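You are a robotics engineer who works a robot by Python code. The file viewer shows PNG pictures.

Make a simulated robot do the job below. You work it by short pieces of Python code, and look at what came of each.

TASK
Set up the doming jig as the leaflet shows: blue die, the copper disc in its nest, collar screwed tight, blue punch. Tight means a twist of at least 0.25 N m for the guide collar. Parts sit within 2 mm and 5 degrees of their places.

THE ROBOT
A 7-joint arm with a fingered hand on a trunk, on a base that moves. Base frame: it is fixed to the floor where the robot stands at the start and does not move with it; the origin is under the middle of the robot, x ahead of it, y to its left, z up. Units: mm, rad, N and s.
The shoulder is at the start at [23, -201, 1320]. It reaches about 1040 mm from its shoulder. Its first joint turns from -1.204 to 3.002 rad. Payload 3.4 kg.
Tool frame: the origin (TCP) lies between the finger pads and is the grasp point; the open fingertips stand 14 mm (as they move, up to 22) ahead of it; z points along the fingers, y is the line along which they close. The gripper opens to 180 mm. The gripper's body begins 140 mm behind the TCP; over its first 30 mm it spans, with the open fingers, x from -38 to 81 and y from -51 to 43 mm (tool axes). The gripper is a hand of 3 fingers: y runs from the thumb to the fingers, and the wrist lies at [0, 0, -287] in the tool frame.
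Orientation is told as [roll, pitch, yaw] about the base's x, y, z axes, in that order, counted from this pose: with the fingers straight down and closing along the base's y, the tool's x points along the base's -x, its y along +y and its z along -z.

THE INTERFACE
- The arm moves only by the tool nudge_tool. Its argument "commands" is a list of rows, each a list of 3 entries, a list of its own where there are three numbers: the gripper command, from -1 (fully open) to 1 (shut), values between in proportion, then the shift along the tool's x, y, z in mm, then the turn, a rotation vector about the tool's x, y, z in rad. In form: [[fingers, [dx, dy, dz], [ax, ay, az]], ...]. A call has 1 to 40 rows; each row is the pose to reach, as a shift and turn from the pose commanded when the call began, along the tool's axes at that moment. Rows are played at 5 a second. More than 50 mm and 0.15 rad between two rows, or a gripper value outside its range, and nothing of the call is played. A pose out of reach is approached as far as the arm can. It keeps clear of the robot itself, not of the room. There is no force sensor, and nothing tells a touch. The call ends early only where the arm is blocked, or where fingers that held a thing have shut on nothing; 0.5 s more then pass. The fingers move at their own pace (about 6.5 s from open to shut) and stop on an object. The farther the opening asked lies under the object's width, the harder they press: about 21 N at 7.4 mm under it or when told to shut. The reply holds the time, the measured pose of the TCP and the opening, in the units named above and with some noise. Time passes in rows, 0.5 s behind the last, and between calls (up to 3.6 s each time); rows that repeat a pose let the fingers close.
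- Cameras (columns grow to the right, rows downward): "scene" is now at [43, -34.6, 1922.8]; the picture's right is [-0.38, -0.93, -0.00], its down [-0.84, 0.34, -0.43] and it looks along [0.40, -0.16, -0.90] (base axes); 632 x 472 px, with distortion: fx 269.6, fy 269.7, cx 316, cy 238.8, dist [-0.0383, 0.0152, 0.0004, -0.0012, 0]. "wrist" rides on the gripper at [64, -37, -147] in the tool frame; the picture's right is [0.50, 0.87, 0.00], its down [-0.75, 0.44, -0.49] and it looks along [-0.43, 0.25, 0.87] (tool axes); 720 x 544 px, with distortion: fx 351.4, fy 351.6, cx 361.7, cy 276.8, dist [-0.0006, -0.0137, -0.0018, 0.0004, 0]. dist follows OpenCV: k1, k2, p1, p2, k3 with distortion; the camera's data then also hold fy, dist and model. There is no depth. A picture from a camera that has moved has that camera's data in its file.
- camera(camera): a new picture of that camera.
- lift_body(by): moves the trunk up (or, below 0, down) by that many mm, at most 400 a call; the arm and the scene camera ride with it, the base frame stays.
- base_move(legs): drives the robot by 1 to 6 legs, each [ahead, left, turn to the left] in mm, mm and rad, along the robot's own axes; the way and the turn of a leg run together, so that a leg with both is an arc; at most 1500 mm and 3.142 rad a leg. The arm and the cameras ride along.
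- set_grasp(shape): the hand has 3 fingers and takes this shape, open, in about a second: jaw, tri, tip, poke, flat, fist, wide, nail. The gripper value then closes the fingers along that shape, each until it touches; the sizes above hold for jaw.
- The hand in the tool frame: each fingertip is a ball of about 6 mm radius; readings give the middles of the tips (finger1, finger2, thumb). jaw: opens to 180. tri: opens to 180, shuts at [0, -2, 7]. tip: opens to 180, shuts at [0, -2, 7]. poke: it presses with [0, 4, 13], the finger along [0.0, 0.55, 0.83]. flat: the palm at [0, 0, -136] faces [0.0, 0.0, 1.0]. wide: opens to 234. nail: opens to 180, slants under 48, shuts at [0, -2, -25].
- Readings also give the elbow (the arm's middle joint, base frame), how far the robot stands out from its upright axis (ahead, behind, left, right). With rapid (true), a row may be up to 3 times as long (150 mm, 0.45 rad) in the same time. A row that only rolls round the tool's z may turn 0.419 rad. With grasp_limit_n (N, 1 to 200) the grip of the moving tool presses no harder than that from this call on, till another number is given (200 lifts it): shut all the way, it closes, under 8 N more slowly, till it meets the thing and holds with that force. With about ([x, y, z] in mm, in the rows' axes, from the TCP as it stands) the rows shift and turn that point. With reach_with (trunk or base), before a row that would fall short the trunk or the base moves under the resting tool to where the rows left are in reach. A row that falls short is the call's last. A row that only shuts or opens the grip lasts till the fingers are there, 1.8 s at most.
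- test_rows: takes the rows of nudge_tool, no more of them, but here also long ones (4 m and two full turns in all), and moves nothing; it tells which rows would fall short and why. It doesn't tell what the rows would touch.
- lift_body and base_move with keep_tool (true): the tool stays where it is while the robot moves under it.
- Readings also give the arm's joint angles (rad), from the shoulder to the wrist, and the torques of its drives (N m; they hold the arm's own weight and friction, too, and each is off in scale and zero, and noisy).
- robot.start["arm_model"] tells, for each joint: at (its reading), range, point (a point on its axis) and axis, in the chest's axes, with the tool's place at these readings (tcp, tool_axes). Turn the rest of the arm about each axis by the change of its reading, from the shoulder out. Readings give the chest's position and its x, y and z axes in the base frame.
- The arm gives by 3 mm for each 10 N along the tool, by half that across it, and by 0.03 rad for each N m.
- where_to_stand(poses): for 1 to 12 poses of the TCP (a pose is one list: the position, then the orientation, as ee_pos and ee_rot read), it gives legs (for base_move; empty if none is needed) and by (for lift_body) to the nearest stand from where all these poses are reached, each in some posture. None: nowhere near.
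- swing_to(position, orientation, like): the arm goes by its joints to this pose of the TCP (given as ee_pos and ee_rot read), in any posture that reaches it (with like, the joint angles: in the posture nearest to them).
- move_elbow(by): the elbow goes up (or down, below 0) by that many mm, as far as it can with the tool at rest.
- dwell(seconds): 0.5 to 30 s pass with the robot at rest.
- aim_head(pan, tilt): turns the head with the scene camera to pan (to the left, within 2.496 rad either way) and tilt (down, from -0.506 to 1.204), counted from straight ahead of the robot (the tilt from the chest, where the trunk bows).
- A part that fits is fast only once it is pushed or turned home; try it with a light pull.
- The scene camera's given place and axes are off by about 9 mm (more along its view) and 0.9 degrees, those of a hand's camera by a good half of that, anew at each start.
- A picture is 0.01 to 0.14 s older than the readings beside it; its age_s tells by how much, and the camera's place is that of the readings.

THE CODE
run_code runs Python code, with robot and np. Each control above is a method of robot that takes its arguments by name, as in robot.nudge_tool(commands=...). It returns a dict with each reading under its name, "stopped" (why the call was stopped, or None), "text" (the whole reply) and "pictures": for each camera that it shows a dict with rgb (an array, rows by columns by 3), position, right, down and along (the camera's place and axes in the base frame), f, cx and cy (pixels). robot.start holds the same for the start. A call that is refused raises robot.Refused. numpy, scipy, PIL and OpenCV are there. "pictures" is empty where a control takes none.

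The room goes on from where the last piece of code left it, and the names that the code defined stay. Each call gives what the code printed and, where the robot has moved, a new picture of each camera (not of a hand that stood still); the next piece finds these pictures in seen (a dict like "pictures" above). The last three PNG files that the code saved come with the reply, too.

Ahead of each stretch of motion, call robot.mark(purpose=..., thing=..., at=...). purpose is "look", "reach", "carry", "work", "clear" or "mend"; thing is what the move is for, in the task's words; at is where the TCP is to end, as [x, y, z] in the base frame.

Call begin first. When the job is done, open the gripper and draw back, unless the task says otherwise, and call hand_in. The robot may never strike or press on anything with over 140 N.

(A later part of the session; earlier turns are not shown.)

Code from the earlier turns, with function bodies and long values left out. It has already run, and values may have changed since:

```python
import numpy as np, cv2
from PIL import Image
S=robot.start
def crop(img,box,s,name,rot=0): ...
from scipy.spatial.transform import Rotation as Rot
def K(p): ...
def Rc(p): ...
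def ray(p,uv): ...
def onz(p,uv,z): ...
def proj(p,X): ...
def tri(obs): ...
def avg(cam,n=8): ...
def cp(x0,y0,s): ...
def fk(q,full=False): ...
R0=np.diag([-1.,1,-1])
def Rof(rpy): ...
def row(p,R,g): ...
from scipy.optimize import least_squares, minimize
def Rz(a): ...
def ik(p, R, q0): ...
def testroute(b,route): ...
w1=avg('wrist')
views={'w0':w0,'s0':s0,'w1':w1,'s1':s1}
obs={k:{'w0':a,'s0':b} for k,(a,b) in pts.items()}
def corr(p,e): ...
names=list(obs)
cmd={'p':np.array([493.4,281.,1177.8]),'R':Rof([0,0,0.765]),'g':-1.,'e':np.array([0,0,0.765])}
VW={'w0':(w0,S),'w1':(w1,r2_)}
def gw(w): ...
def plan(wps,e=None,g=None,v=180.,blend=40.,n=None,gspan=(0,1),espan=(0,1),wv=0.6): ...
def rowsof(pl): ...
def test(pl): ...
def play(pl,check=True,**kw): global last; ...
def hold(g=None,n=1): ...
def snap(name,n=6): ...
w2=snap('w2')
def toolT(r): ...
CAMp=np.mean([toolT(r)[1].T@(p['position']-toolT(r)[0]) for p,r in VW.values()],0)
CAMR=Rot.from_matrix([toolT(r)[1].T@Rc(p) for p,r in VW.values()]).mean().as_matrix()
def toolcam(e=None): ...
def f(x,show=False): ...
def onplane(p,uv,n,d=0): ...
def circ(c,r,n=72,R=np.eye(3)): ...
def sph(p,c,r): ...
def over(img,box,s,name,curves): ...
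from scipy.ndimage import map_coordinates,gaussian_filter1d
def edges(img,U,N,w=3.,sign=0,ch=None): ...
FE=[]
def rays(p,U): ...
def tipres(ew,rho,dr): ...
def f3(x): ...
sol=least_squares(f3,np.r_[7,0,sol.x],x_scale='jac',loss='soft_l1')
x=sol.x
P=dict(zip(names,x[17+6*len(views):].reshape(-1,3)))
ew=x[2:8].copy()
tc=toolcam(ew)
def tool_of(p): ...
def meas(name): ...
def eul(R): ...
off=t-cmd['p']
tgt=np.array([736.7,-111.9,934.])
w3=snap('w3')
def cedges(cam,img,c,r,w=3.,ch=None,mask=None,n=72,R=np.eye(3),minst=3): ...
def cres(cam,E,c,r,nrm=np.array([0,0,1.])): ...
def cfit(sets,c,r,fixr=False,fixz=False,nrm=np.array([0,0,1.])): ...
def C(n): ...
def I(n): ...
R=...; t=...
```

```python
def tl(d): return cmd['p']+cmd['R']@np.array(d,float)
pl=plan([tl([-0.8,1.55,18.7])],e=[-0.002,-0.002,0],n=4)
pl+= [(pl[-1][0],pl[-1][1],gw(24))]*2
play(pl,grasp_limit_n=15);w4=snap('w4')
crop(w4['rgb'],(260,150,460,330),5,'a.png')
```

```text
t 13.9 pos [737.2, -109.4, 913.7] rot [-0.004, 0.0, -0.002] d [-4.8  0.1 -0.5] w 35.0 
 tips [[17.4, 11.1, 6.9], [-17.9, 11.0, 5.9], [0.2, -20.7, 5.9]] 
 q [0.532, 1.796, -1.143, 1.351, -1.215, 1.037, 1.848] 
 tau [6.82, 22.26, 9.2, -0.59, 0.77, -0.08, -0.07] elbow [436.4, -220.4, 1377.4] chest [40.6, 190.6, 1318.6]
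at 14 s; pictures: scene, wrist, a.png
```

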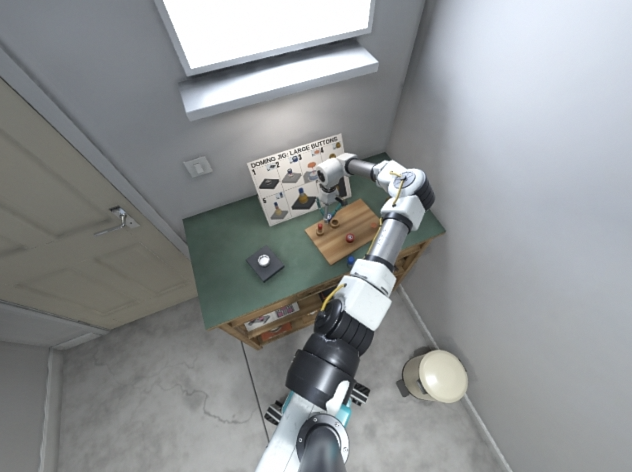

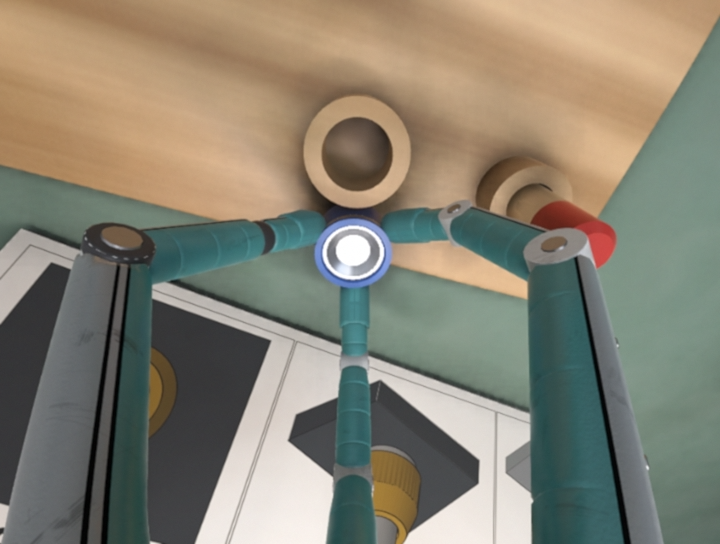

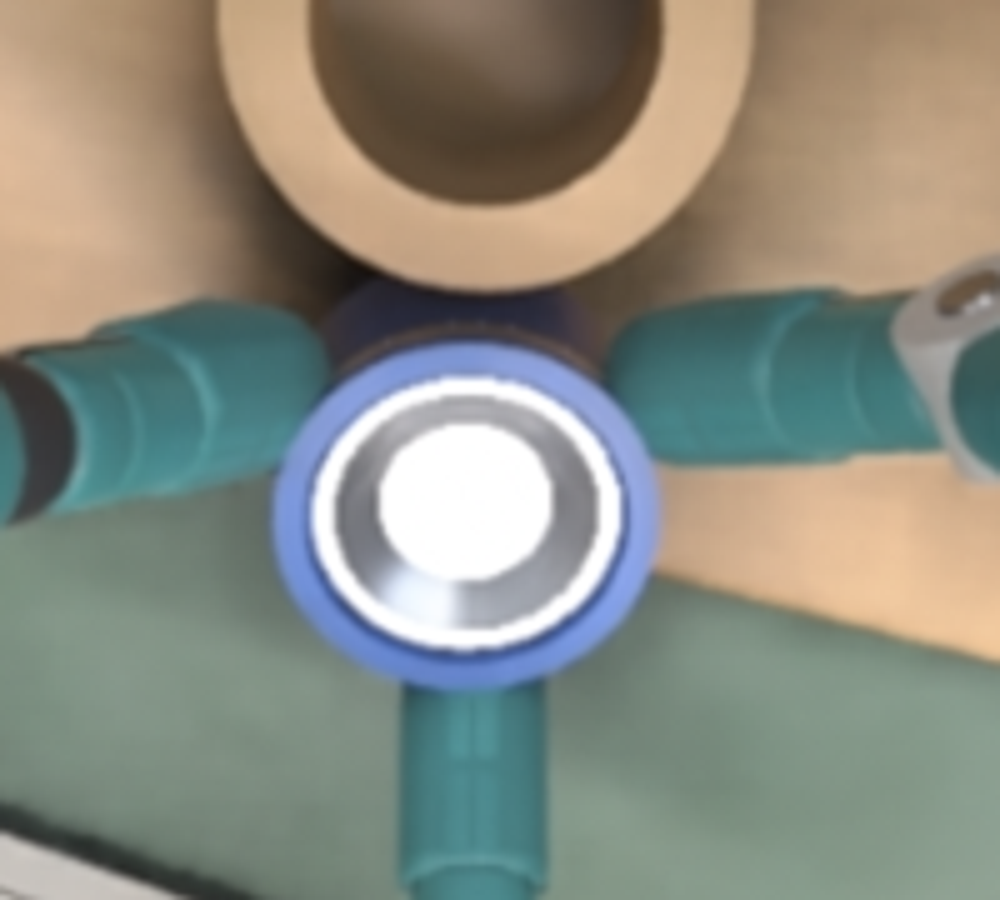

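```python
def heldfit(name,c,r,ch=None,mask=None,w=3):
    for it in range(3):
        E=cedges(tc,I(name),c,r,w=w if it==0 else 1.5,ch=ch,mask=mask);c,_,e=cfit([(tc,E)],np.array(c,float),r,fixr=True)
    return c.round(2),round(e,3)
for r_ in (18,18.25): print(r_,heldfit('w4',[0,0,2],r_,[-.7,0,1]) if False else heldfit('w4',[0,0,2],r_,[.7,0,-1]))
off=np.array([-4.6,-0.7,0.2])
robot.mark(purpose='carry',thing='blue die',at=[616.6,215.3,936.])
p0=cmd['p']
play(plan([[p0[0],p0[1],1022],np.array([655,110,1012])-off,np.array([634,168,990])-off],e=0.45,v=190,espan=(.25,1)));w5=snap('w5')
print(heldfit('w5',[0,0,2],18,[.7,0,-1]))
crop(w5['rgb'],(290,160,510,330),5,'a.png')
```

```text
18 (array([-0.17,  0.45,  0.09]), np.float64(0.115))
18.25 (array([-1.04,  0.92,  2.14]), np.float64(0.117))
STOPPED time: 16.1
ee_pos: [683.7, 32.6, 1015.4]
ee_rot: [0.0, -0.004, 0.19]
width: 24.7
shape: jaw
fingertips: [[15.5, 8.8, 6.7], [-16.1, 9.2, 6.8], [0.3, -18.2, 7.4]]
joint angles: [0.52, 1.81, -0.757, 1.695, -1.398, 1.312, 2.108]
joint torques: [7.72, 17.99, 10.0, 0.1, 0.96, -0.04, -0.07]
elbow: [440.3, -218.6, 1392.3]
joints allow a turn about the tool's z of: [0.873, -5.061]
trunk travel left (down, up): [-425.0, 117.0]
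robot x, y, heading: [31.2, 195.6, 0.76]
stands out: [427.0, 284.0, 271.0, 686.0]
chest position: [40.0, 191.6, 1318.1]
chest axes: [[0.7213, 0.6925, -0.0099], [-0.6925, 0.7214, 0.0065], [0.0117, 0.0021, 0.9999]]
head pan, tilt: [-1.098, 1.051]
stopped in row 9: the held thing left the tool; the commanded pose is now the measured one
t 16.1 pos [683.7, 32.6, 1015.4] rot [0.0, -0.004, 0.19] d [  45.1 -136.1   25.6] w 24.7 
 tips [[15.5, 8.8, 6.7], [-16.1, 9.2, 6.8], [0.3, -18.2, 7.4]] 
 q [0.52, 1.81, -0.757, 1.695, -1.398, 1.312, 2.108] 
 tau [7.72, 17.99, 10.0, 0.1, 0.96, -0.04, -0.07] elbow [440.3, -218.6, 1392.3] chest [40.0, 191.6, 1318.1]
Traceback (most recent call last):
  File "code18", line 15, in cfit
    s=least_squares(g,np.r_[c,r],loss='soft_l1',f_scale=.15);return s.x[:3],s.x[3],np.median(np.abs(s.fun))
  File "code18", line 14, in g
    def g(x): return np.r_[np.concatenate([cres(cam,E,x[:3],x[3],nrm) for cam,E in sets]),(x[3]-r)*300*fixr,(x[2]-c[2])*300*fixz]
                                           ~~~~^^^^^^^^^^^^^^^^^^^^^^
  File "code18", line 11, in cres
    d=rays(cam,E);o=cam['position'];X=o+d*(((np.array(c)-o)@nrm)/(d@nrm))[:,None]
  File "code16", line 19, in rays
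    n=cv2.undistortPointsIter(np.array(U,float)[None],K(p),np.array(p['dist']),None,None,(3,50,1e-9)).reshape(-1,2)
      ~~~~~~~~~~~~~~~~~~~~~~~^^^^^^^^^^^^^^^^^^^^^^^^^^^^^^^^^^^^^^^^^^^^^^^^^^^^^^^^^^^^^^^^^^^^^^^^
cv2.error: OpenCV(4.12.0) /io/opencv/modules/calib3d/src/undistort.dispatch.cpp:347: error: (-215:Assertion failed) CV_IS_MAT(_src) && CV_IS_MAT(_dst) && (_src->rows == 1 || _src->cols == 1) && (_dst->rows == 1 || _dst->cols == 1) && _src->cols + _src->rows - 1 == _dst->rows + _dst->cols - 1 && (CV_MAT_TYPE(_src->type) == CV_32FC2 || CV_MAT_TYPE(_src->type) == CV_64FC2) && (CV_MAT_TYPE(_dst->type) == CV_32FC2 || CV_MAT_TYPE(_dst->type) == CV_64FC2) in function 'cvUndistortPointsInternal'
at 16 s; pictures: scene, wrist
```

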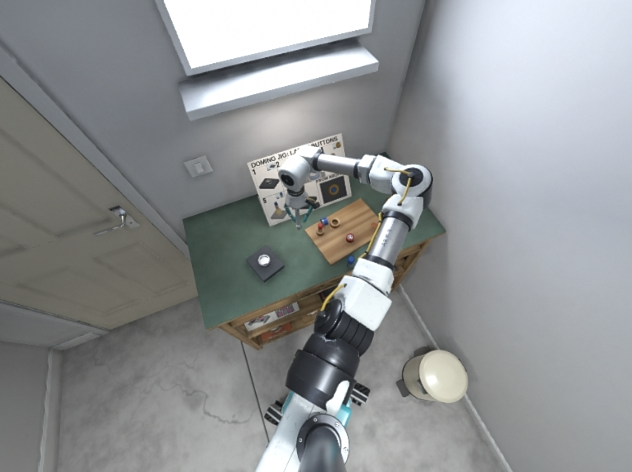

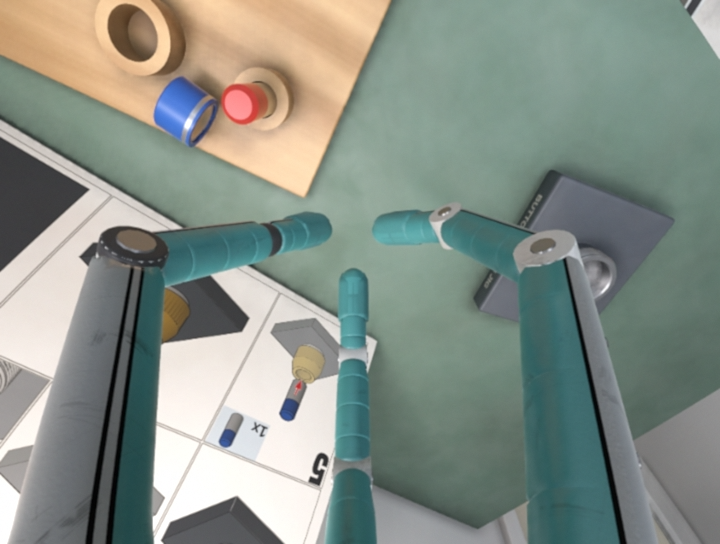

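```python
cmd.update(p=np.array(last['ee_pos'],float),e=np.array(last['ee_rot'],float),R=Rof(last['ee_rot']))
crop(w5['rgb'],(85,0,320,200),5,'a.png')
crop(w5['rgb'],(140,65,235,160),11,'b.png')
print(meas('w5')[0],eul(meas('w5')[1]))
for n_ in ('w2','w3','w4'): print(VW[n_][1]['text'][-300:],'\n')
```

```text
[ 683.83128325   32.23518056 1014.59373673] [-0.00056975 -0.00359805  0.18758919]
9, -4.887]
trunk travel left (down, up): [-426.0, 116.0]
robot x, y, heading: [31.2, 195.7, 0.76]
stands out: [369.0, 284.0, 271.0, 822.0]
chest position: [40.1, 190.7, 1318.6]
chest axes: [[0.7212, 0.6927, -0.0091], [-0.6927, 0.7212, 0.007], [0.0115, 0.0012, 0.9999]]
head pan, tilt: [-1.098, 1.051] 

, -4.712]
trunk travel left (down, up): [-426.0, 116.0]
robot x, y, heading: [31.2, 195.6, 0.76]
stands out: [371.0, 284.0, 271.0, 822.0]
chest position: [40.4, 190.7, 1318.6]
chest axes: [[0.7212, 0.6927, -0.0093], [-0.6926, 0.7212, 0.0072], [0.0117, 0.0012, 0.9999]]
head pan, tilt: [-1.098, 1.051] 

, -4.712]
trunk travel left (down, up): [-426.0, 116.0]
robot x, y, heading: [31.2, 195.6, 0.76]
stands out: [370.0, 284.0, 271.0, 821.0]
chest position: [40.6, 190.6, 1318.6]
chest axes: [[0.7212, 0.6927, -0.0094], [-0.6927, 0.7212, 0.0074], [0.0119, 0.0012, 0.9999]]
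head pan, tilt: [-1.098, 1.051]
at 16 s; pictures: a.png, b.png
```

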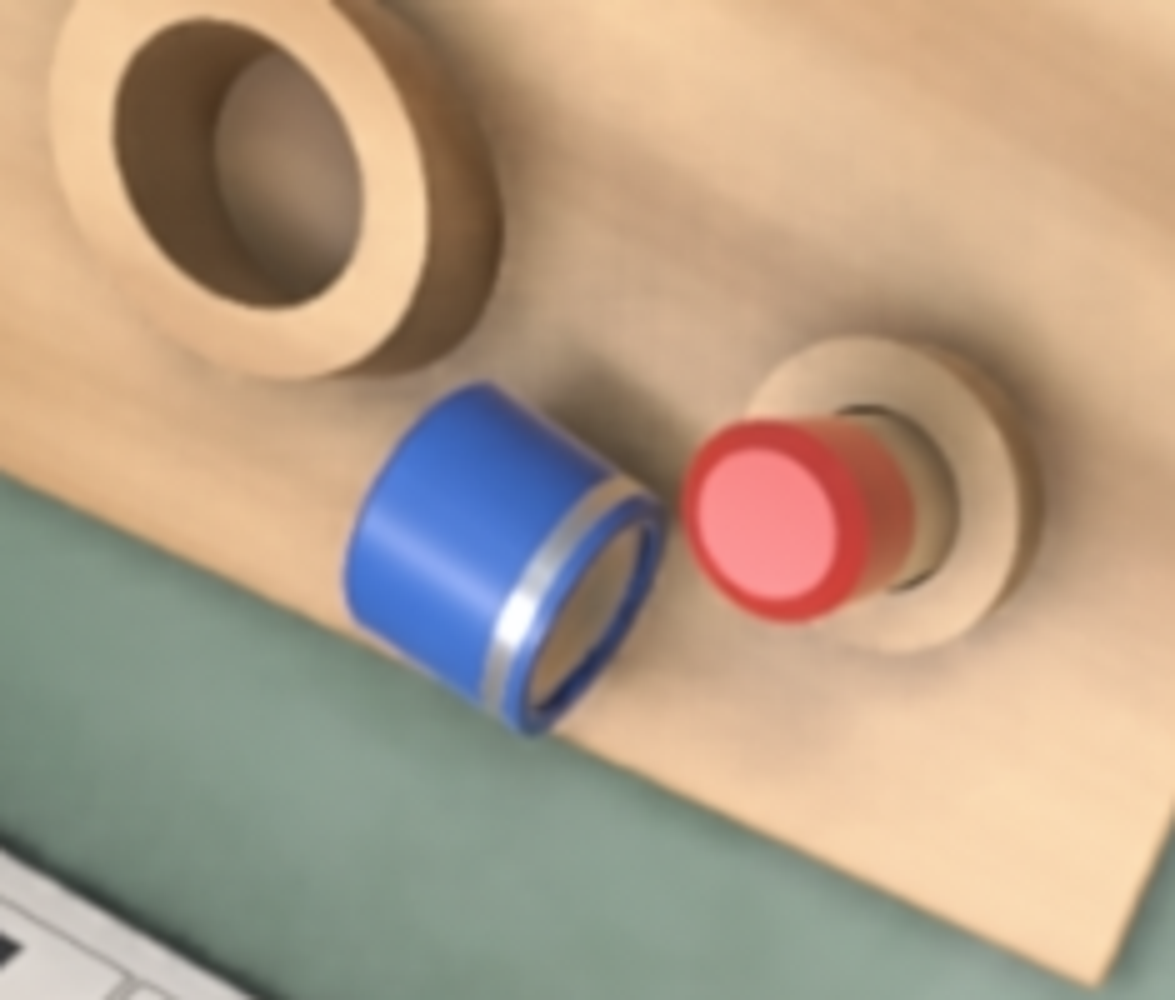

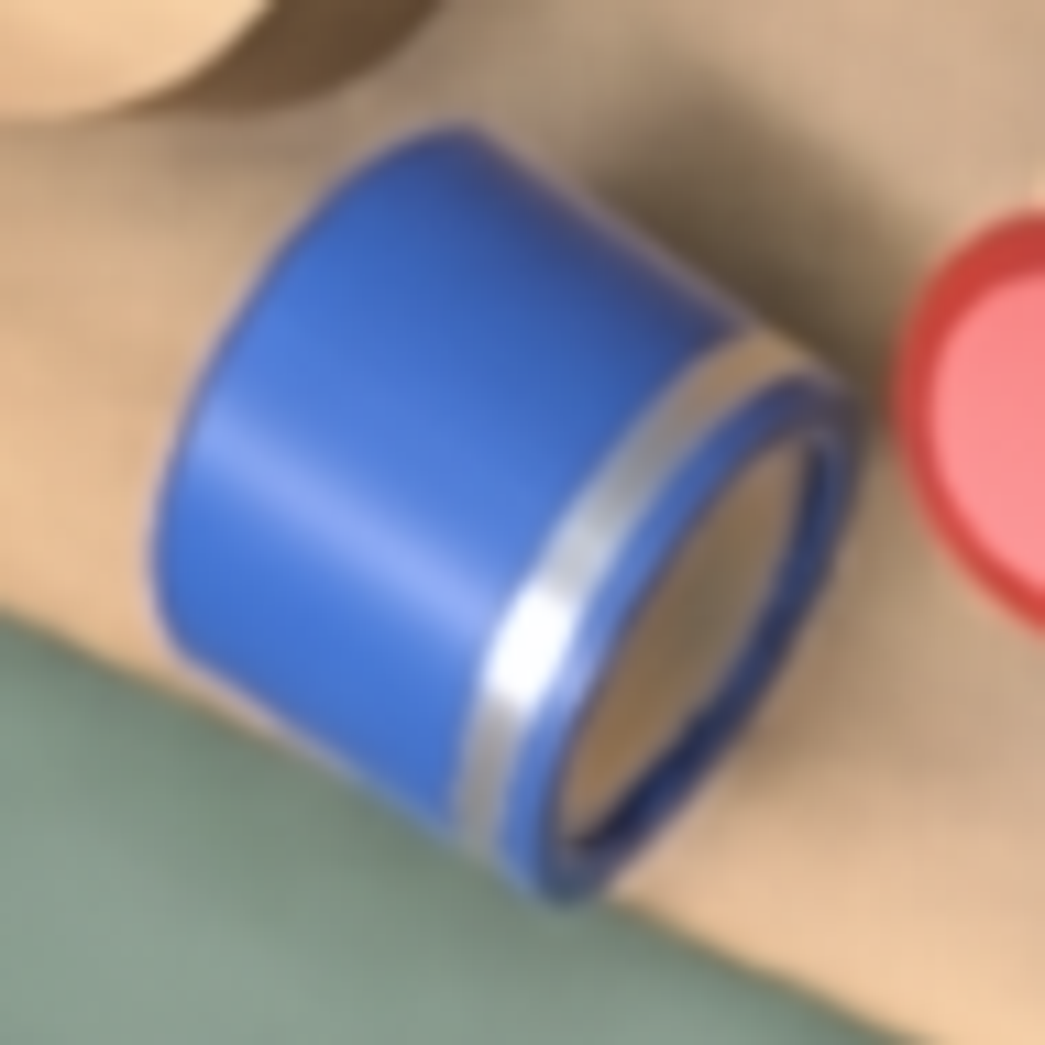

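```python
def vis(t): t=np.array(t,float);return t+1.55*np.r_[t[:2]/np.linalg.norm(t[:2]),0]
over(w4['rgb'],(270,190,440,330),7,'a.png',[proj(tc,sph(tc,vis(t),7.47)) for t in VW['w4'][1]['fingertips']]+[proj(tc,circ([-.17,.45,.09],18)),proj(tc,circ([-.17,.45,6.5],18))])
over(w5['rgb'],(270,190,440,330),7,'b.png',[proj(tc,sph(tc,vis(t),7.47)) for t in VW['w5'][1]['fingertips']])
c5=C('w5');f5=cp(140,65,11);f5a=cp(85,0,5)
print('holder',tri([(c5,f5a(238,163)),(C('w2'),obs['holder']['w2'])]),'b2',tri([(c5,f5a(1101,992)),(C('w2'),obs['b2']['w2'])]),'rp',tri([(c5,f5a(767,524)),(C('w2'),obs['redpunch']['w2'])]))
Eb=np.array([f5(*u) for u in [(440,122),(380,150),(300,222),(230,325),(180,430),(152,540),(160,620)]])
Et=np.array([f5(*u) for u in [(856,420),(852,520),(800,660),(730,775),(650,865),(580,903)]])
Es=np.array([f5(*u) for u in [(520,150),(640,235),(760,318),(230,700),(350,778),(480,858)]])
def cylres(x,cam=c5):
    c=x[:3];a=np.array([np.cos(x[3]),np.sin(x[3]),0]);Rr=np.c_[np.cross(a,[0,0,1]),[0,0,-1],a]
    out=[]
    for E,cc in ((Eb,c),(Et,c+a*x[4])):
        U=proj(cam,circ(cc,18,1440,Rr));out+=[np.min(np.linalg.norm(U-e,axis=1))*.6 for e in E]
    d=rays(cam,Es);n=np.cross(d,a);n/=np.linalg.norm(n,axis=1)[:,None]
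    return np.r_[out,np.abs(n@(c-cam['position']))-18,(c[2]-906.4)*.3]
s_=least_squares(cylres,[730,-98,906,1.8,28],diff_step=1e-4);print(s_.x,s_.fun.round(1))
x=s_.x;a=np.array([np.cos(x[3]),np.sin(x[3]),0]);Rr=np.c_[np.cross(a,[0,0,1]),[0,0,-1],a]
over(w5['rgb'],(140,65,235,160),10,'c.png',[proj(c5,circ(x[:3],18,72,Rr)),proj(c5,circ(x[:3]+a*x[4],18,72,Rr))])
```

```text
holder (array([ 698.00432134, -130.24053033,  908.78504851]), [array([ 0. , -0.1]), array([-0. ,  0.1])]) b2 (array([719.21522681,  10.05758811, 886.67485266]), [array([-0.1,  0.1]), array([ 0. , -0.1])]) rp (array([678.34656866, -52.15976504, 956.73330676]), [array([ 0.2, -0.5]), array([-0.1,  0.5])])
[718.36991936 -96.13109558 906.66881855   1.68036647  23.39532401] [0.1 0.2 0.  0.1 0.2 0.2 0.2 0.5 0.1 0.3 0.2 0.  0.3 0.3 0.2 0.1 0.1 0.2 0.1 0.1]
at 16 s; pictures: a.png, b.png, c.png
```

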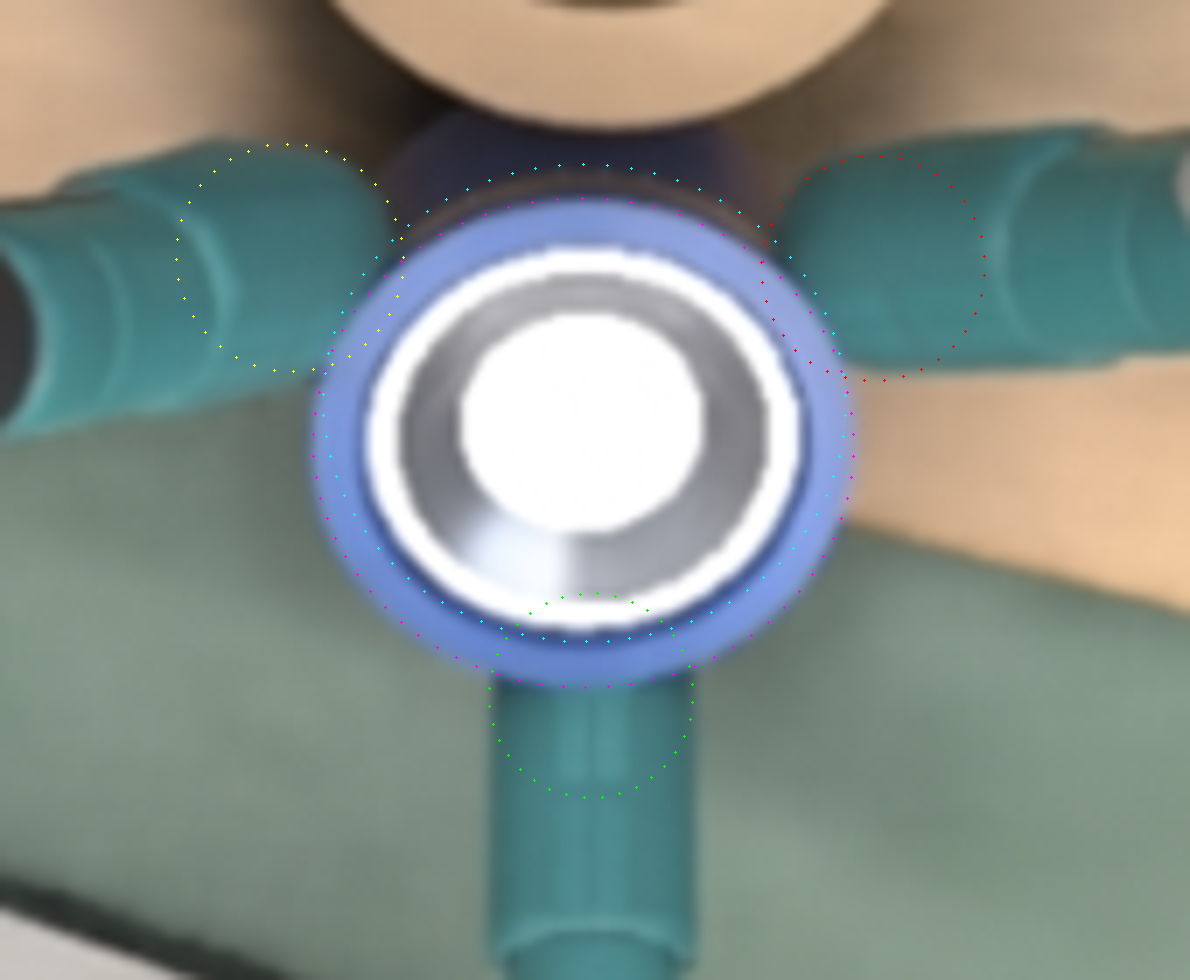

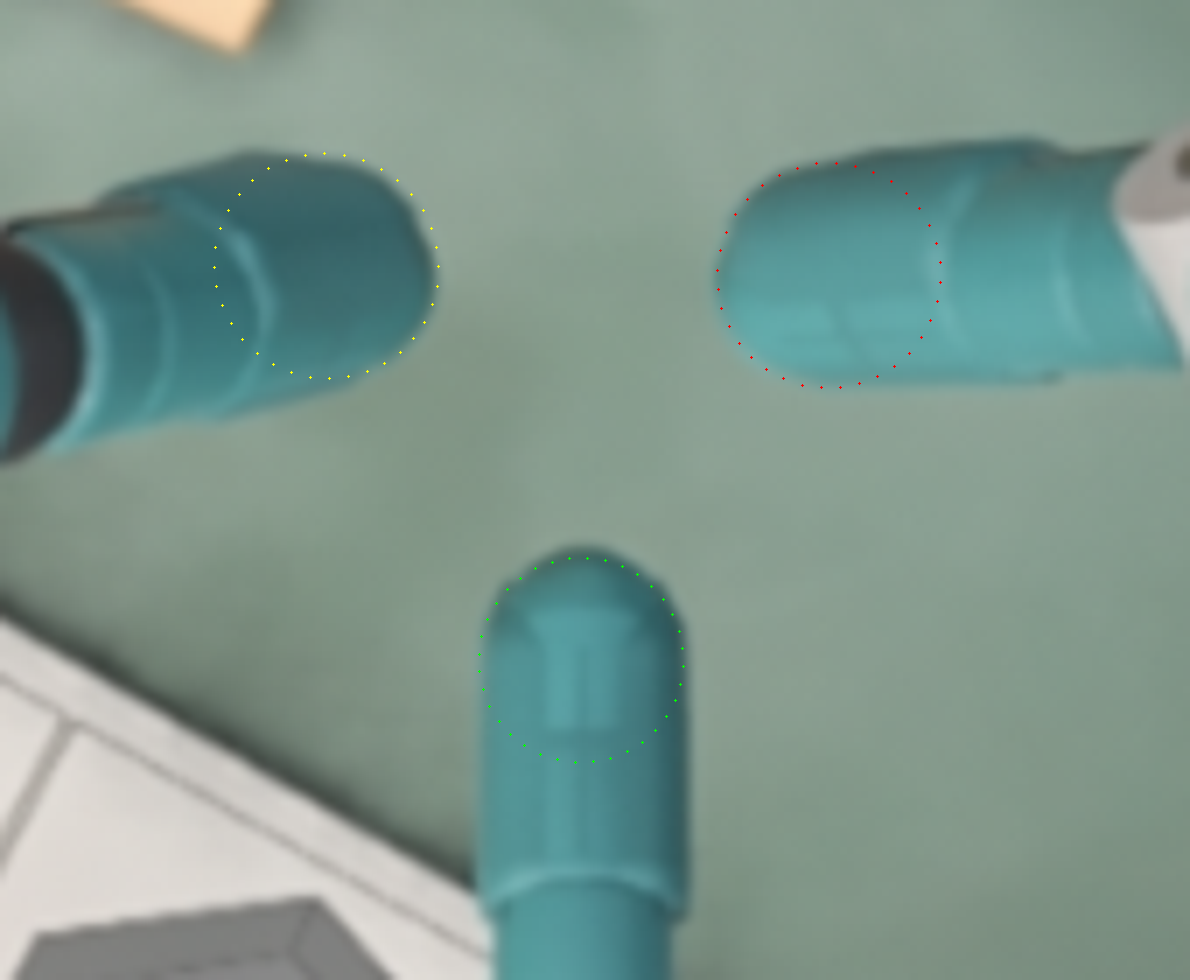

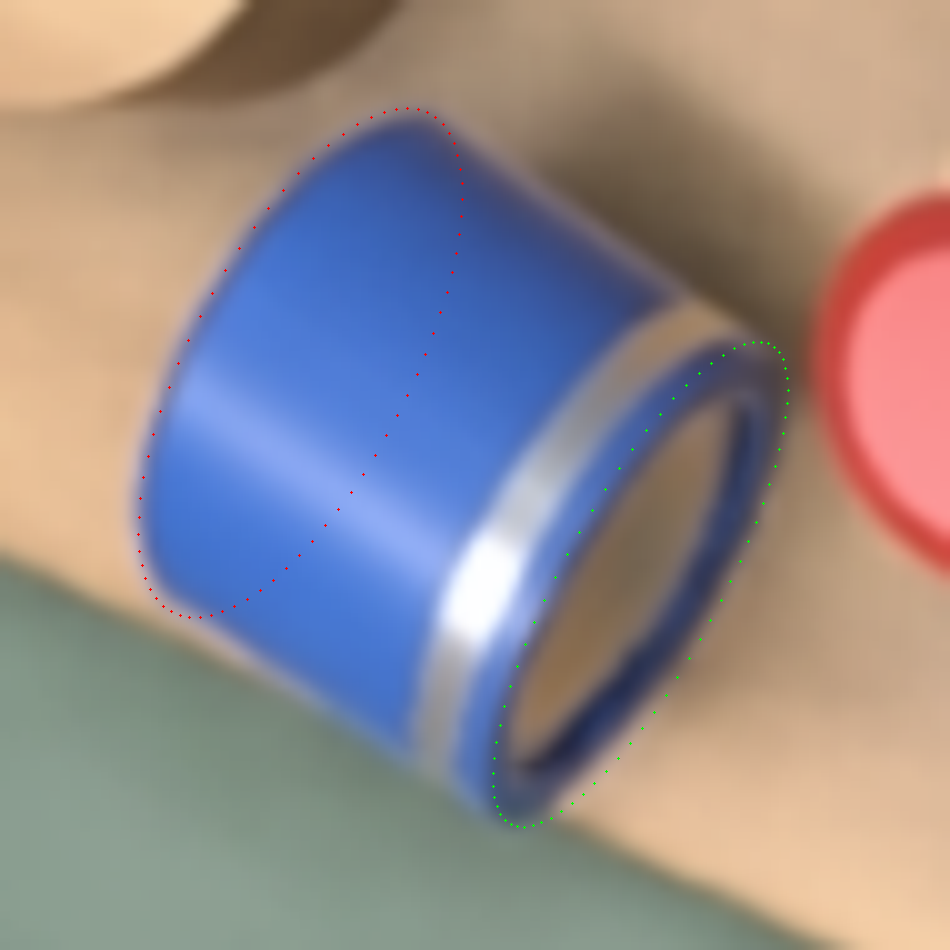

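```python
ZB=887.3
OB={'holder':(698,-130.2,22,909.5),'redhold':(678.3,-52.2,19,909.5),'redpunch':(678.3,-52.2,9.5,957),'reddie':(603,-164,18,912),'collar':(714,-421,30,928),'disc':(629,-292,15,902),'bluepunch':(491,-117.5,14,948)}
def handpts(p,R,w):
    r=w/2+6;out=[]
    for a in np.radians([30,150,270]):
        u=np.array([np.cos(a),np.sin(a),0]);z=np.array([0,0,1.])
        ch=[((r+1.5)*u+7*z,7.5),((r+24)*u-21*z,9.5),((.6*r+47)*u-75*z,11),(42*u-135*z,13)]
        for (A,ra),(B_,rb_) in zip(ch,ch[1:]):
            for t in np.linspace(0,1,8): out.append(np.r_[p+R@(A+(B_-A)*t),ra+(rb_-ra)*t])
    out+=[np.r_[p+R@[64,-37,-158],28],np.r_[p+R@[0,0,-170],55],np.r_[p+R@[0,0,-287],70]]
    return np.array(out)
def clear(p,R,w):
    H=handpts(p,R,w);o={}
    for k,(x,y,r,zt) in OB.items():
        d=np.hypot(H[:,0]-x,H[:,1]-y)-r;o[k]=float((np.hypot(np.maximum(d,0),np.maximum(H[:,2]-zt,0))-H[:,3]).min().round(1))
    o['board']=float((H[:,2]-H[:,3]-ZB).min().round(1))
    o['leaf']=float((((809-.06*H[:,1])-H[:,0])*.75+(H[:,2]-885)*.66-H[:,3]).min().round(1))
    return {k:v for k,v in o.items() if v<30}
def diegrasp(c,ang,al,s=4.,h=5.):
    a=np.array([np.cos(ang),np.sin(ang),0]);e=np.array([al,0,ang+np.pi/2]);R=Rof(e)
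    mid=c+a*s+[0,0,h];r=np.sqrt(24**2-h*h)/.866
    return mid-R@[0,r/2,7],e
dc=np.array([718.7,-96.8,905.3]);dang=1.68
pg,eg=diegrasp(dc,dang,np.radians(22));Rg=Rof(eg);print(pg,Rg.round(2))
for b_ in (0,10,20,40,60): print(b_,clear(pg+[0,0,b_],Rg,54),clear(pg-Rg[:,2]*b_,Rg,54))
er=np.array([np.radians(-53),0,eg[2]]);pr=np.array([728,-205,912])
print(clear(pr,Rof(er),42),clear(pr,Rof(er),60))
seq=[([700,-20,1010],[0.1,0,1.6],0),(pg+[0,0,60],eg,0),(pg,eg,0),(pg+[0,0,32],eg,0),([728,-140,940],[-.2,0,eg[2]],0),(pr,er,0)]
print(test(seq))
```

```text
[716.60874572 -77.72614878 911.71333181] [[ 0.99  0.1   0.04]
 [ 0.11 -0.92 -0.37]
 [ 0.    0.37 -0.93]]
0 {'holder': 2.8, 'redhold': 8.8, 'redpunch': 18.3, 'board': -2.5} {'holder': 2.8, 'redhold': 8.8, 'redpunch': 18.3, 'board': -2.5}
10 {'holder': 8.3, 'redhold': 8.8, 'redpunch': 18.3, 'board': 7.5} {'holder': 10.4, 'redhold': 9.0, 'redpunch': 18.5, 'board': 6.8}
20 {'holder': 16.8, 'redhold': 9.0, 'redpunch': 18.3, 'board': 17.5} {'holder': 19.6, 'redhold': 9.6, 'redpunch': 19.0, 'board': 16.0}
40 {'redhold': 20.5, 'redpunch': 18.3} {'redhold': 20.2, 'redpunch': 15.6}
60 {'redpunch': 18.3} {'redpunch': 12.2}
{'board': 1.6} {'board': -2.0}
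would fall short: row 6 (row 6: joint 3 at its end (1 is at the shoulder); short by 13.0 mm and 0.175 rad; no clear posture reaches the last pose from here; it does with the base 0.0 mm ahead and -100.0 to the left; it does with the tool turned by [0.035, -0.314, -0.419] rad about the base axes; with reach_with the robot looks for a place from which the rows are in reach)
fingertips at the last pose, as now bent (base frame): [[743.0, -204.0, 901.0], [713.0, -207.0, 901.0], [727.0, -189.0, 922.0]]
at 16 s; pictures: scene, wrist
```

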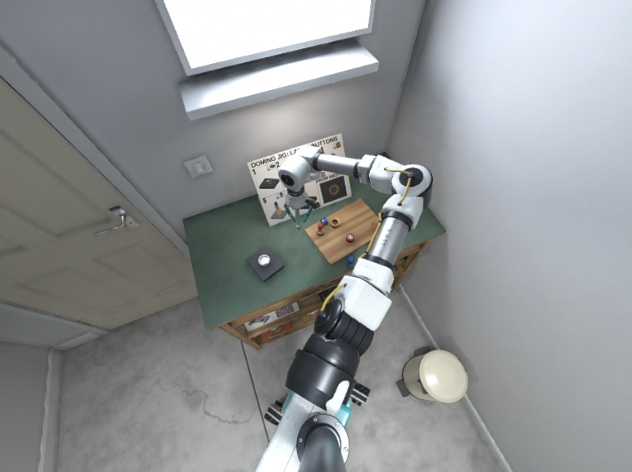

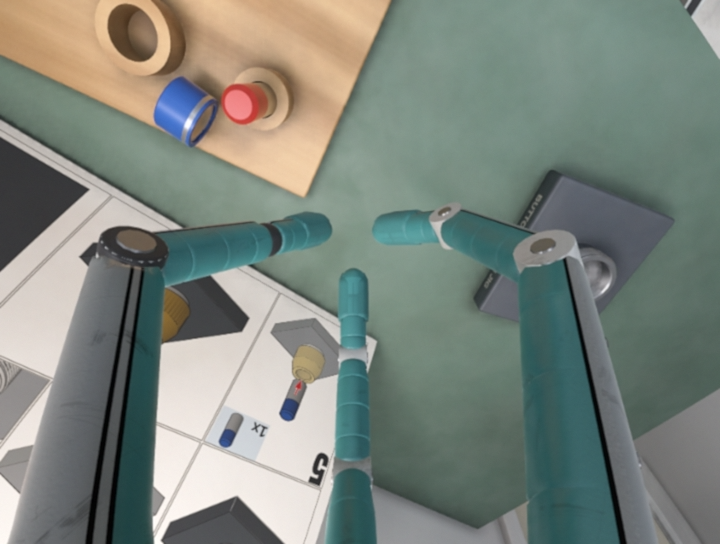

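```python
pg,eg=diegrasp(dc,dang,np.radians(14));Rg=Rof(eg);print(pg)
for b_ in (0,10,20,40,60): print(b_,clear(pg+[0,0,b_],Rg,54))
for loc,yaws in (([735,-205],(3.0,2.8,2.6,2.4)),([730,-230],(3.0,2.8)),([720,75],(2.2,1.9,1.6,3.0))):
  for yw in yaws:
    for gam in (55,65):
        er=np.array([np.radians(-gam),0,yw]);pr=np.array(loc+[915.])
        seq=[([700,-20,1010],[0.1,0,1.6],0),(pg+[0,0,60],eg,0),(pg,eg,0),(pg+[0,0,32],eg,0),((pg+pr)/2+[0,0,30],(eg+er)/2,0),(pr,er,0)]
        print(loc,yw,gam,test(seq)[:110].replace('\n',' '),clear(pr,Rof(er),56))
```

```text
[716.64629251 -78.06860443 913.81335946]
0 {'holder': 2.5, 'redhold': 8.8, 'redpunch': 18.3, 'board': 3.9}
10 {'holder': 7.8, 'redhold': 8.8, 'redpunch': 18.3, 'board': 13.9}
20 {'holder': 16.3, 'redhold': 11.2, 'redpunch': 18.3, 'board': 23.9}
40 {'redhold': 25.9, 'redpunch': 18.3}
60 {'redpunch': 18.4}
[735, -205] 3.0 55 every row is in reach fingertips at the last pose, as now bent (base frame): [[751.0, -207.0, 904.0], [720.0,  {'disc': 26.8, 'board': 1.6}
[735, -205] 3.0 65 would fall short: row 6 (row 6: joint 3 at its end (1 is at the shoulder); short by 13.0 mm and 0.175 rad; the {'collar': 12.7, 'disc': 17.0, 'board': 0.8}
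[735, -205] 2.8 55 every row is in reach fingertips at the last pose, as now bent (base frame): [[750.0, -210.0, 904.0], [721.0,  {'disc': 26.0, 'board': 1.6}
[735, -205] 2.8 65 every row is in reach fingertips at the last pose, as now bent (base frame): [[751.0, -208.0, 904.0], [721.0,  {'collar': 20.4, 'disc': 14.7, 'board': 0.8}
[735, -205] 2.6 55 every row is in reach fingertips at the last pose, as now bent (base frame): [[749.0, -213.0, 904.0], [722.0,  {'board': 1.6}
[735, -205] 2.6 65 every row is in reach fingertips at the last pose, as now bent (base frame): [[750.0, -211.0, 904.0], [723.0,  {'disc': 19.3, 'board': 0.8}
[735, -205] 2.4 55 every row is in reach fingertips at the last pose, as now bent (base frame): [[747.0, -215.0, 904.0], [724.0,  {'holder': 28.9, 'board': 1.6}
[735, -205] 2.4 65 every row is in reach fingertips at the last pose, as now bent (base frame): [[748.0, -214.0, 904.0], [726.0,  {'holder': 27.0, 'disc': 29.2, 'board': 0.8}
[730, -230] 3.0 55 would fall short: row 6 (row 6: joint 3 at its end (1 is at the shoulder); short by 10.0 mm and 0.07 rad; the  {'disc': 19.0, 'board': 1.6}
[730, -230] 3.0 65 would fall short: row 6 (row 6: joint 3 at its end (1 is at the shoulder); short by 21.0 mm and 0.227 rad; no  {'collar': 4.5, 'disc': 11.5, 'board': 0.8}
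[730, -230] 2.8 55 every row is in reach fingertips at the last pose, as now bent (base frame): [[745.0, -235.0, 904.0], [716.0,  {'disc': 15.5, 'board': 1.6}
[730, -230] 2.8 65 every row is in reach fingertips at the last pose, as now bent (base frame): [[746.0, -233.0, 904.0], [716.0,  {'collar': 10.2, 'disc': 3.7, 'board': 0.8}
[720, 75] 2.2 55 every row is in reach fingertips at the last pose, as now bent (base frame): [[730.0, 63.0, 904.0], [712.0, 88 {'redhold': 14.9, 'redpunch': 9.6, 'board': 1.6}
[720, 75] 2.2 65 every row is in reach fingertips at the last pose, as now bent (base frame): [[732.0, 64.0, 904.0], [714.0, 89 {'redhold': 4.5, 'redpunch': 7.9, 'bluepunch': 23.1, 'board': 0.8}
[720, 75] 1.9 55 every row is in reach fingertips at the last pose, as now bent (base frame): [[727.0, 60.0, 904.0], [717.0, 90 {'redhold': 24.7, 'redpunch': 28.0, 'board': 1.6}
[720, 75] 1.9 65 every row is in reach fingertips at the last pose, as now bent (base frame): [[728.0, 61.0, 904.0], [718.0, 90 {'redhold': 19.3, 'redpunch': 28.0, 'board': 0.8}
[720, 75] 1.6 55 every row is in reach fingertips at the last pose, as now bent (base frame): [[722.0, 59.0, 904.0], [721.0, 90 {'board': 1.6}
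[720, 75] 1.6 65 every row is in reach fingertips at the last pose, as now bent (base frame): [[724.0, 59.0, 904.0], [723.0, 90 {'board': 0.8}
[720, 75] 3.0 55 every row is in reach fingertips at the last pose, as now bent (base frame): [[736.0, 73.0, 904.0], [705.0, 77 {'redpunch': 2.5, 'board': 1.6}
[720, 75] 3.0 65 every row is in reach fingertips at the last pose, as now bent (base frame): [[736.0, 75.0, 904.0], [706.0, 79 {'holder': 28.2, 'redhold': 17.8, 'redpunch': -17.5, 'board': 0.8, 'leaf': 29.9}
at 16 s; pictures: scene, wrist
```

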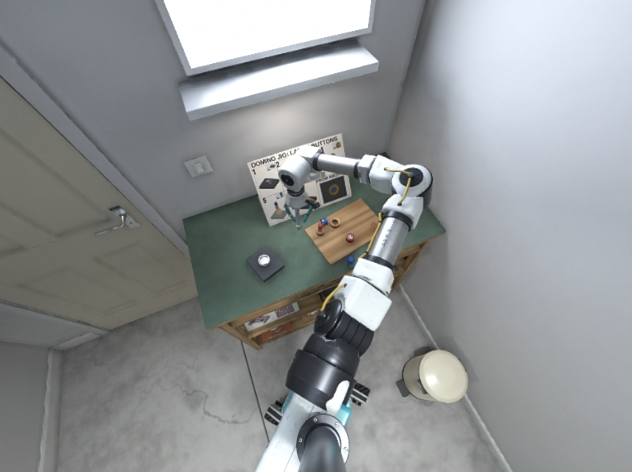

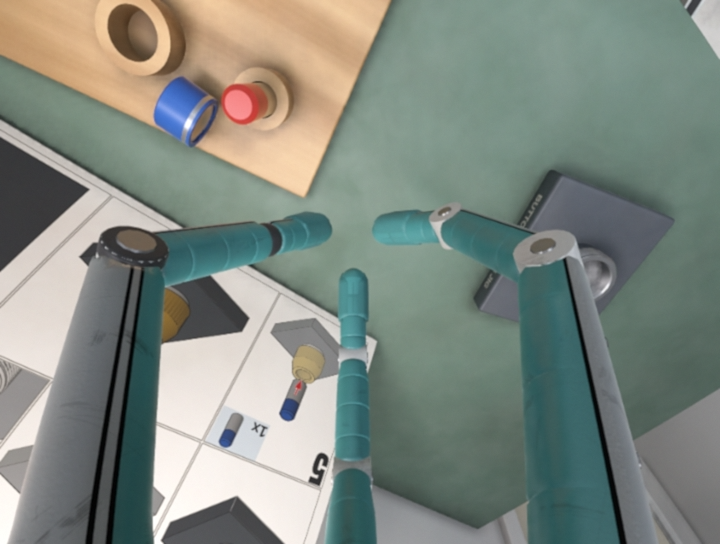

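```python
robot.mark(purpose='mend',thing='blue die',at=[float(v) for v in pg])
# turn while gliding above the red punch, then sink straight
def sm(t): t=np.clip(t,0,1);return t*t*(3-2*t)
def trap(t,a=.15):
    t=np.clip(t,0,1);vm=1/(1-a);return float(np.where(t<a,vm*t*t/(2*a),np.where(t>1-a,1-vm*(1-t)**2/(2*a),vm*(t-a/2))))
p0,e0,g0=cmd['p'].copy(),cmd['e'].copy(),cmd['g'];p1=pg+[0,0,38];pl=[]
for k in range(1,29):
    u=sm(k/22);z=p0[2]+(995-p0[2])*sm(k/24)+(p1[2]-995)*sm((k-20)/8)
    pl.append((np.r_[p0[:2]+(p1[:2]-p0[:2])*u,z],e0+(eg-e0)*trap(k/24,.12),g0+(gw(54)-g0)*min(1,k/6)))
print([min(clear(p,Rof(e),54).values(),default=99) for p,e,g in pl])
play(pl);w6=snap('w6')
crop(w6['rgb'],(230,100,500,330),4.5,'a.png')
```

```text
[99, 99, 99, 99, 99, 99, 99, 99, 99, 99, 99, 99, 99, 99, 99, 99, 99, 99, 99, 99, 99, 26.0, 20.7, 18.4, 18.3, 18.3, 18.3, 18.3]
t 22.1 pos [717.6, -77.9, 952.3] rot [0.249, -0.001, -3.036] d [1.  0.2 0.5] w 53.8 
 tips [[27.3, 17.4, 7.1], [-28.4, 15.9, 7.2], [-0.1, -32.7, 6.8]] 
 q [0.534, 1.754, -0.899, 1.548, -1.625, 1.337, -1.018] 
 tau [7.44, 19.96, 9.32, 0.7, 0.74, -0.01, -0.04] elbow [447.1, -214.2, 1370.4] chest [40.1, 191.1, 1318.6]
at 22 s; pictures: scene, wrist, a.png
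```

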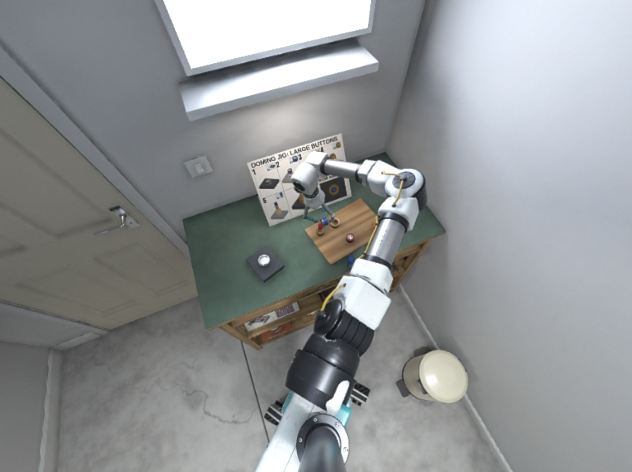

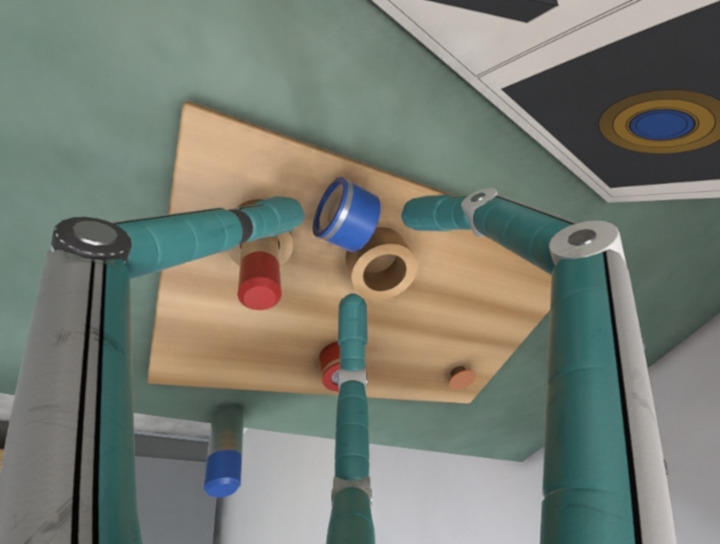

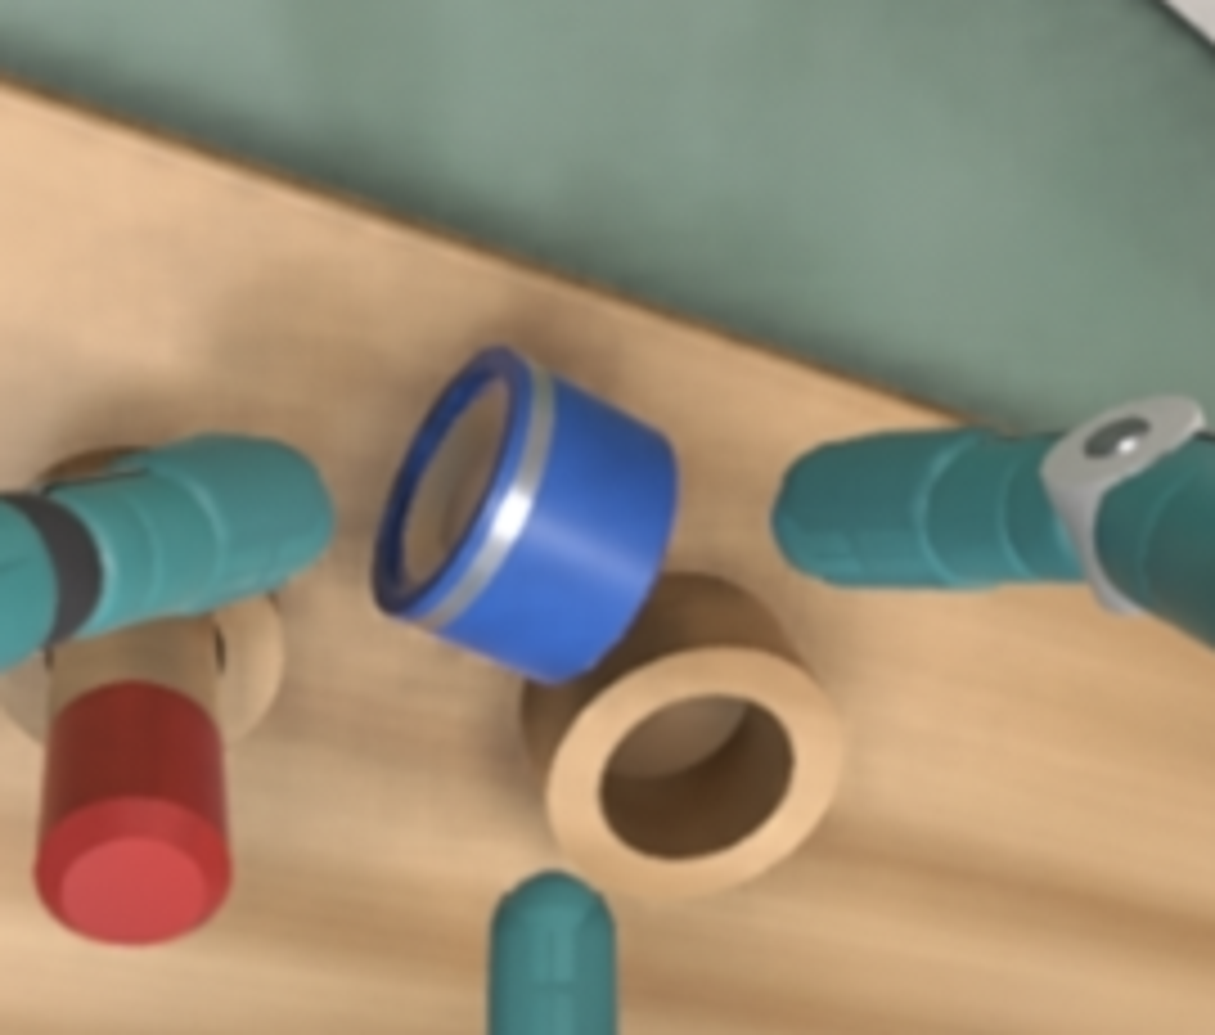

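```python
def tiles(img,cs,name,h=20,s=10,cols=3):
    ims=[Image.fromarray(img).crop((c[0]-h,c[1]-h,c[0]+h,c[1]+h)).resize((2*h*s,2*h*s),Image.BICUBIC) for c in cs]
    W=2*h*s;o=Image.new('RGB',(W*cols,W*((len(cs)+cols-1)//cols)))
    for i,m in enumerate(ims):o.paste(m,(W*(i%cols),W*(i//cols)))
    o.save(name)
    return lambda X,Y:np.array(cs[int(X//W)+cols*int(Y//W)])-h+np.array([X%W,Y%W])/s-.5
ft=tiles(w6['rgb'],[(184,103),(149,382),(470,401),(461,378),(222,487),(609,200)],'a.png')
crop(w6['rgb'],(190,390,270,505),8,'b.png')
crop(w6['rgb'],(300,168,395,260),11,'c.png')
```

```text
at 22 s; pictures: a.png, b.png, c.png
```

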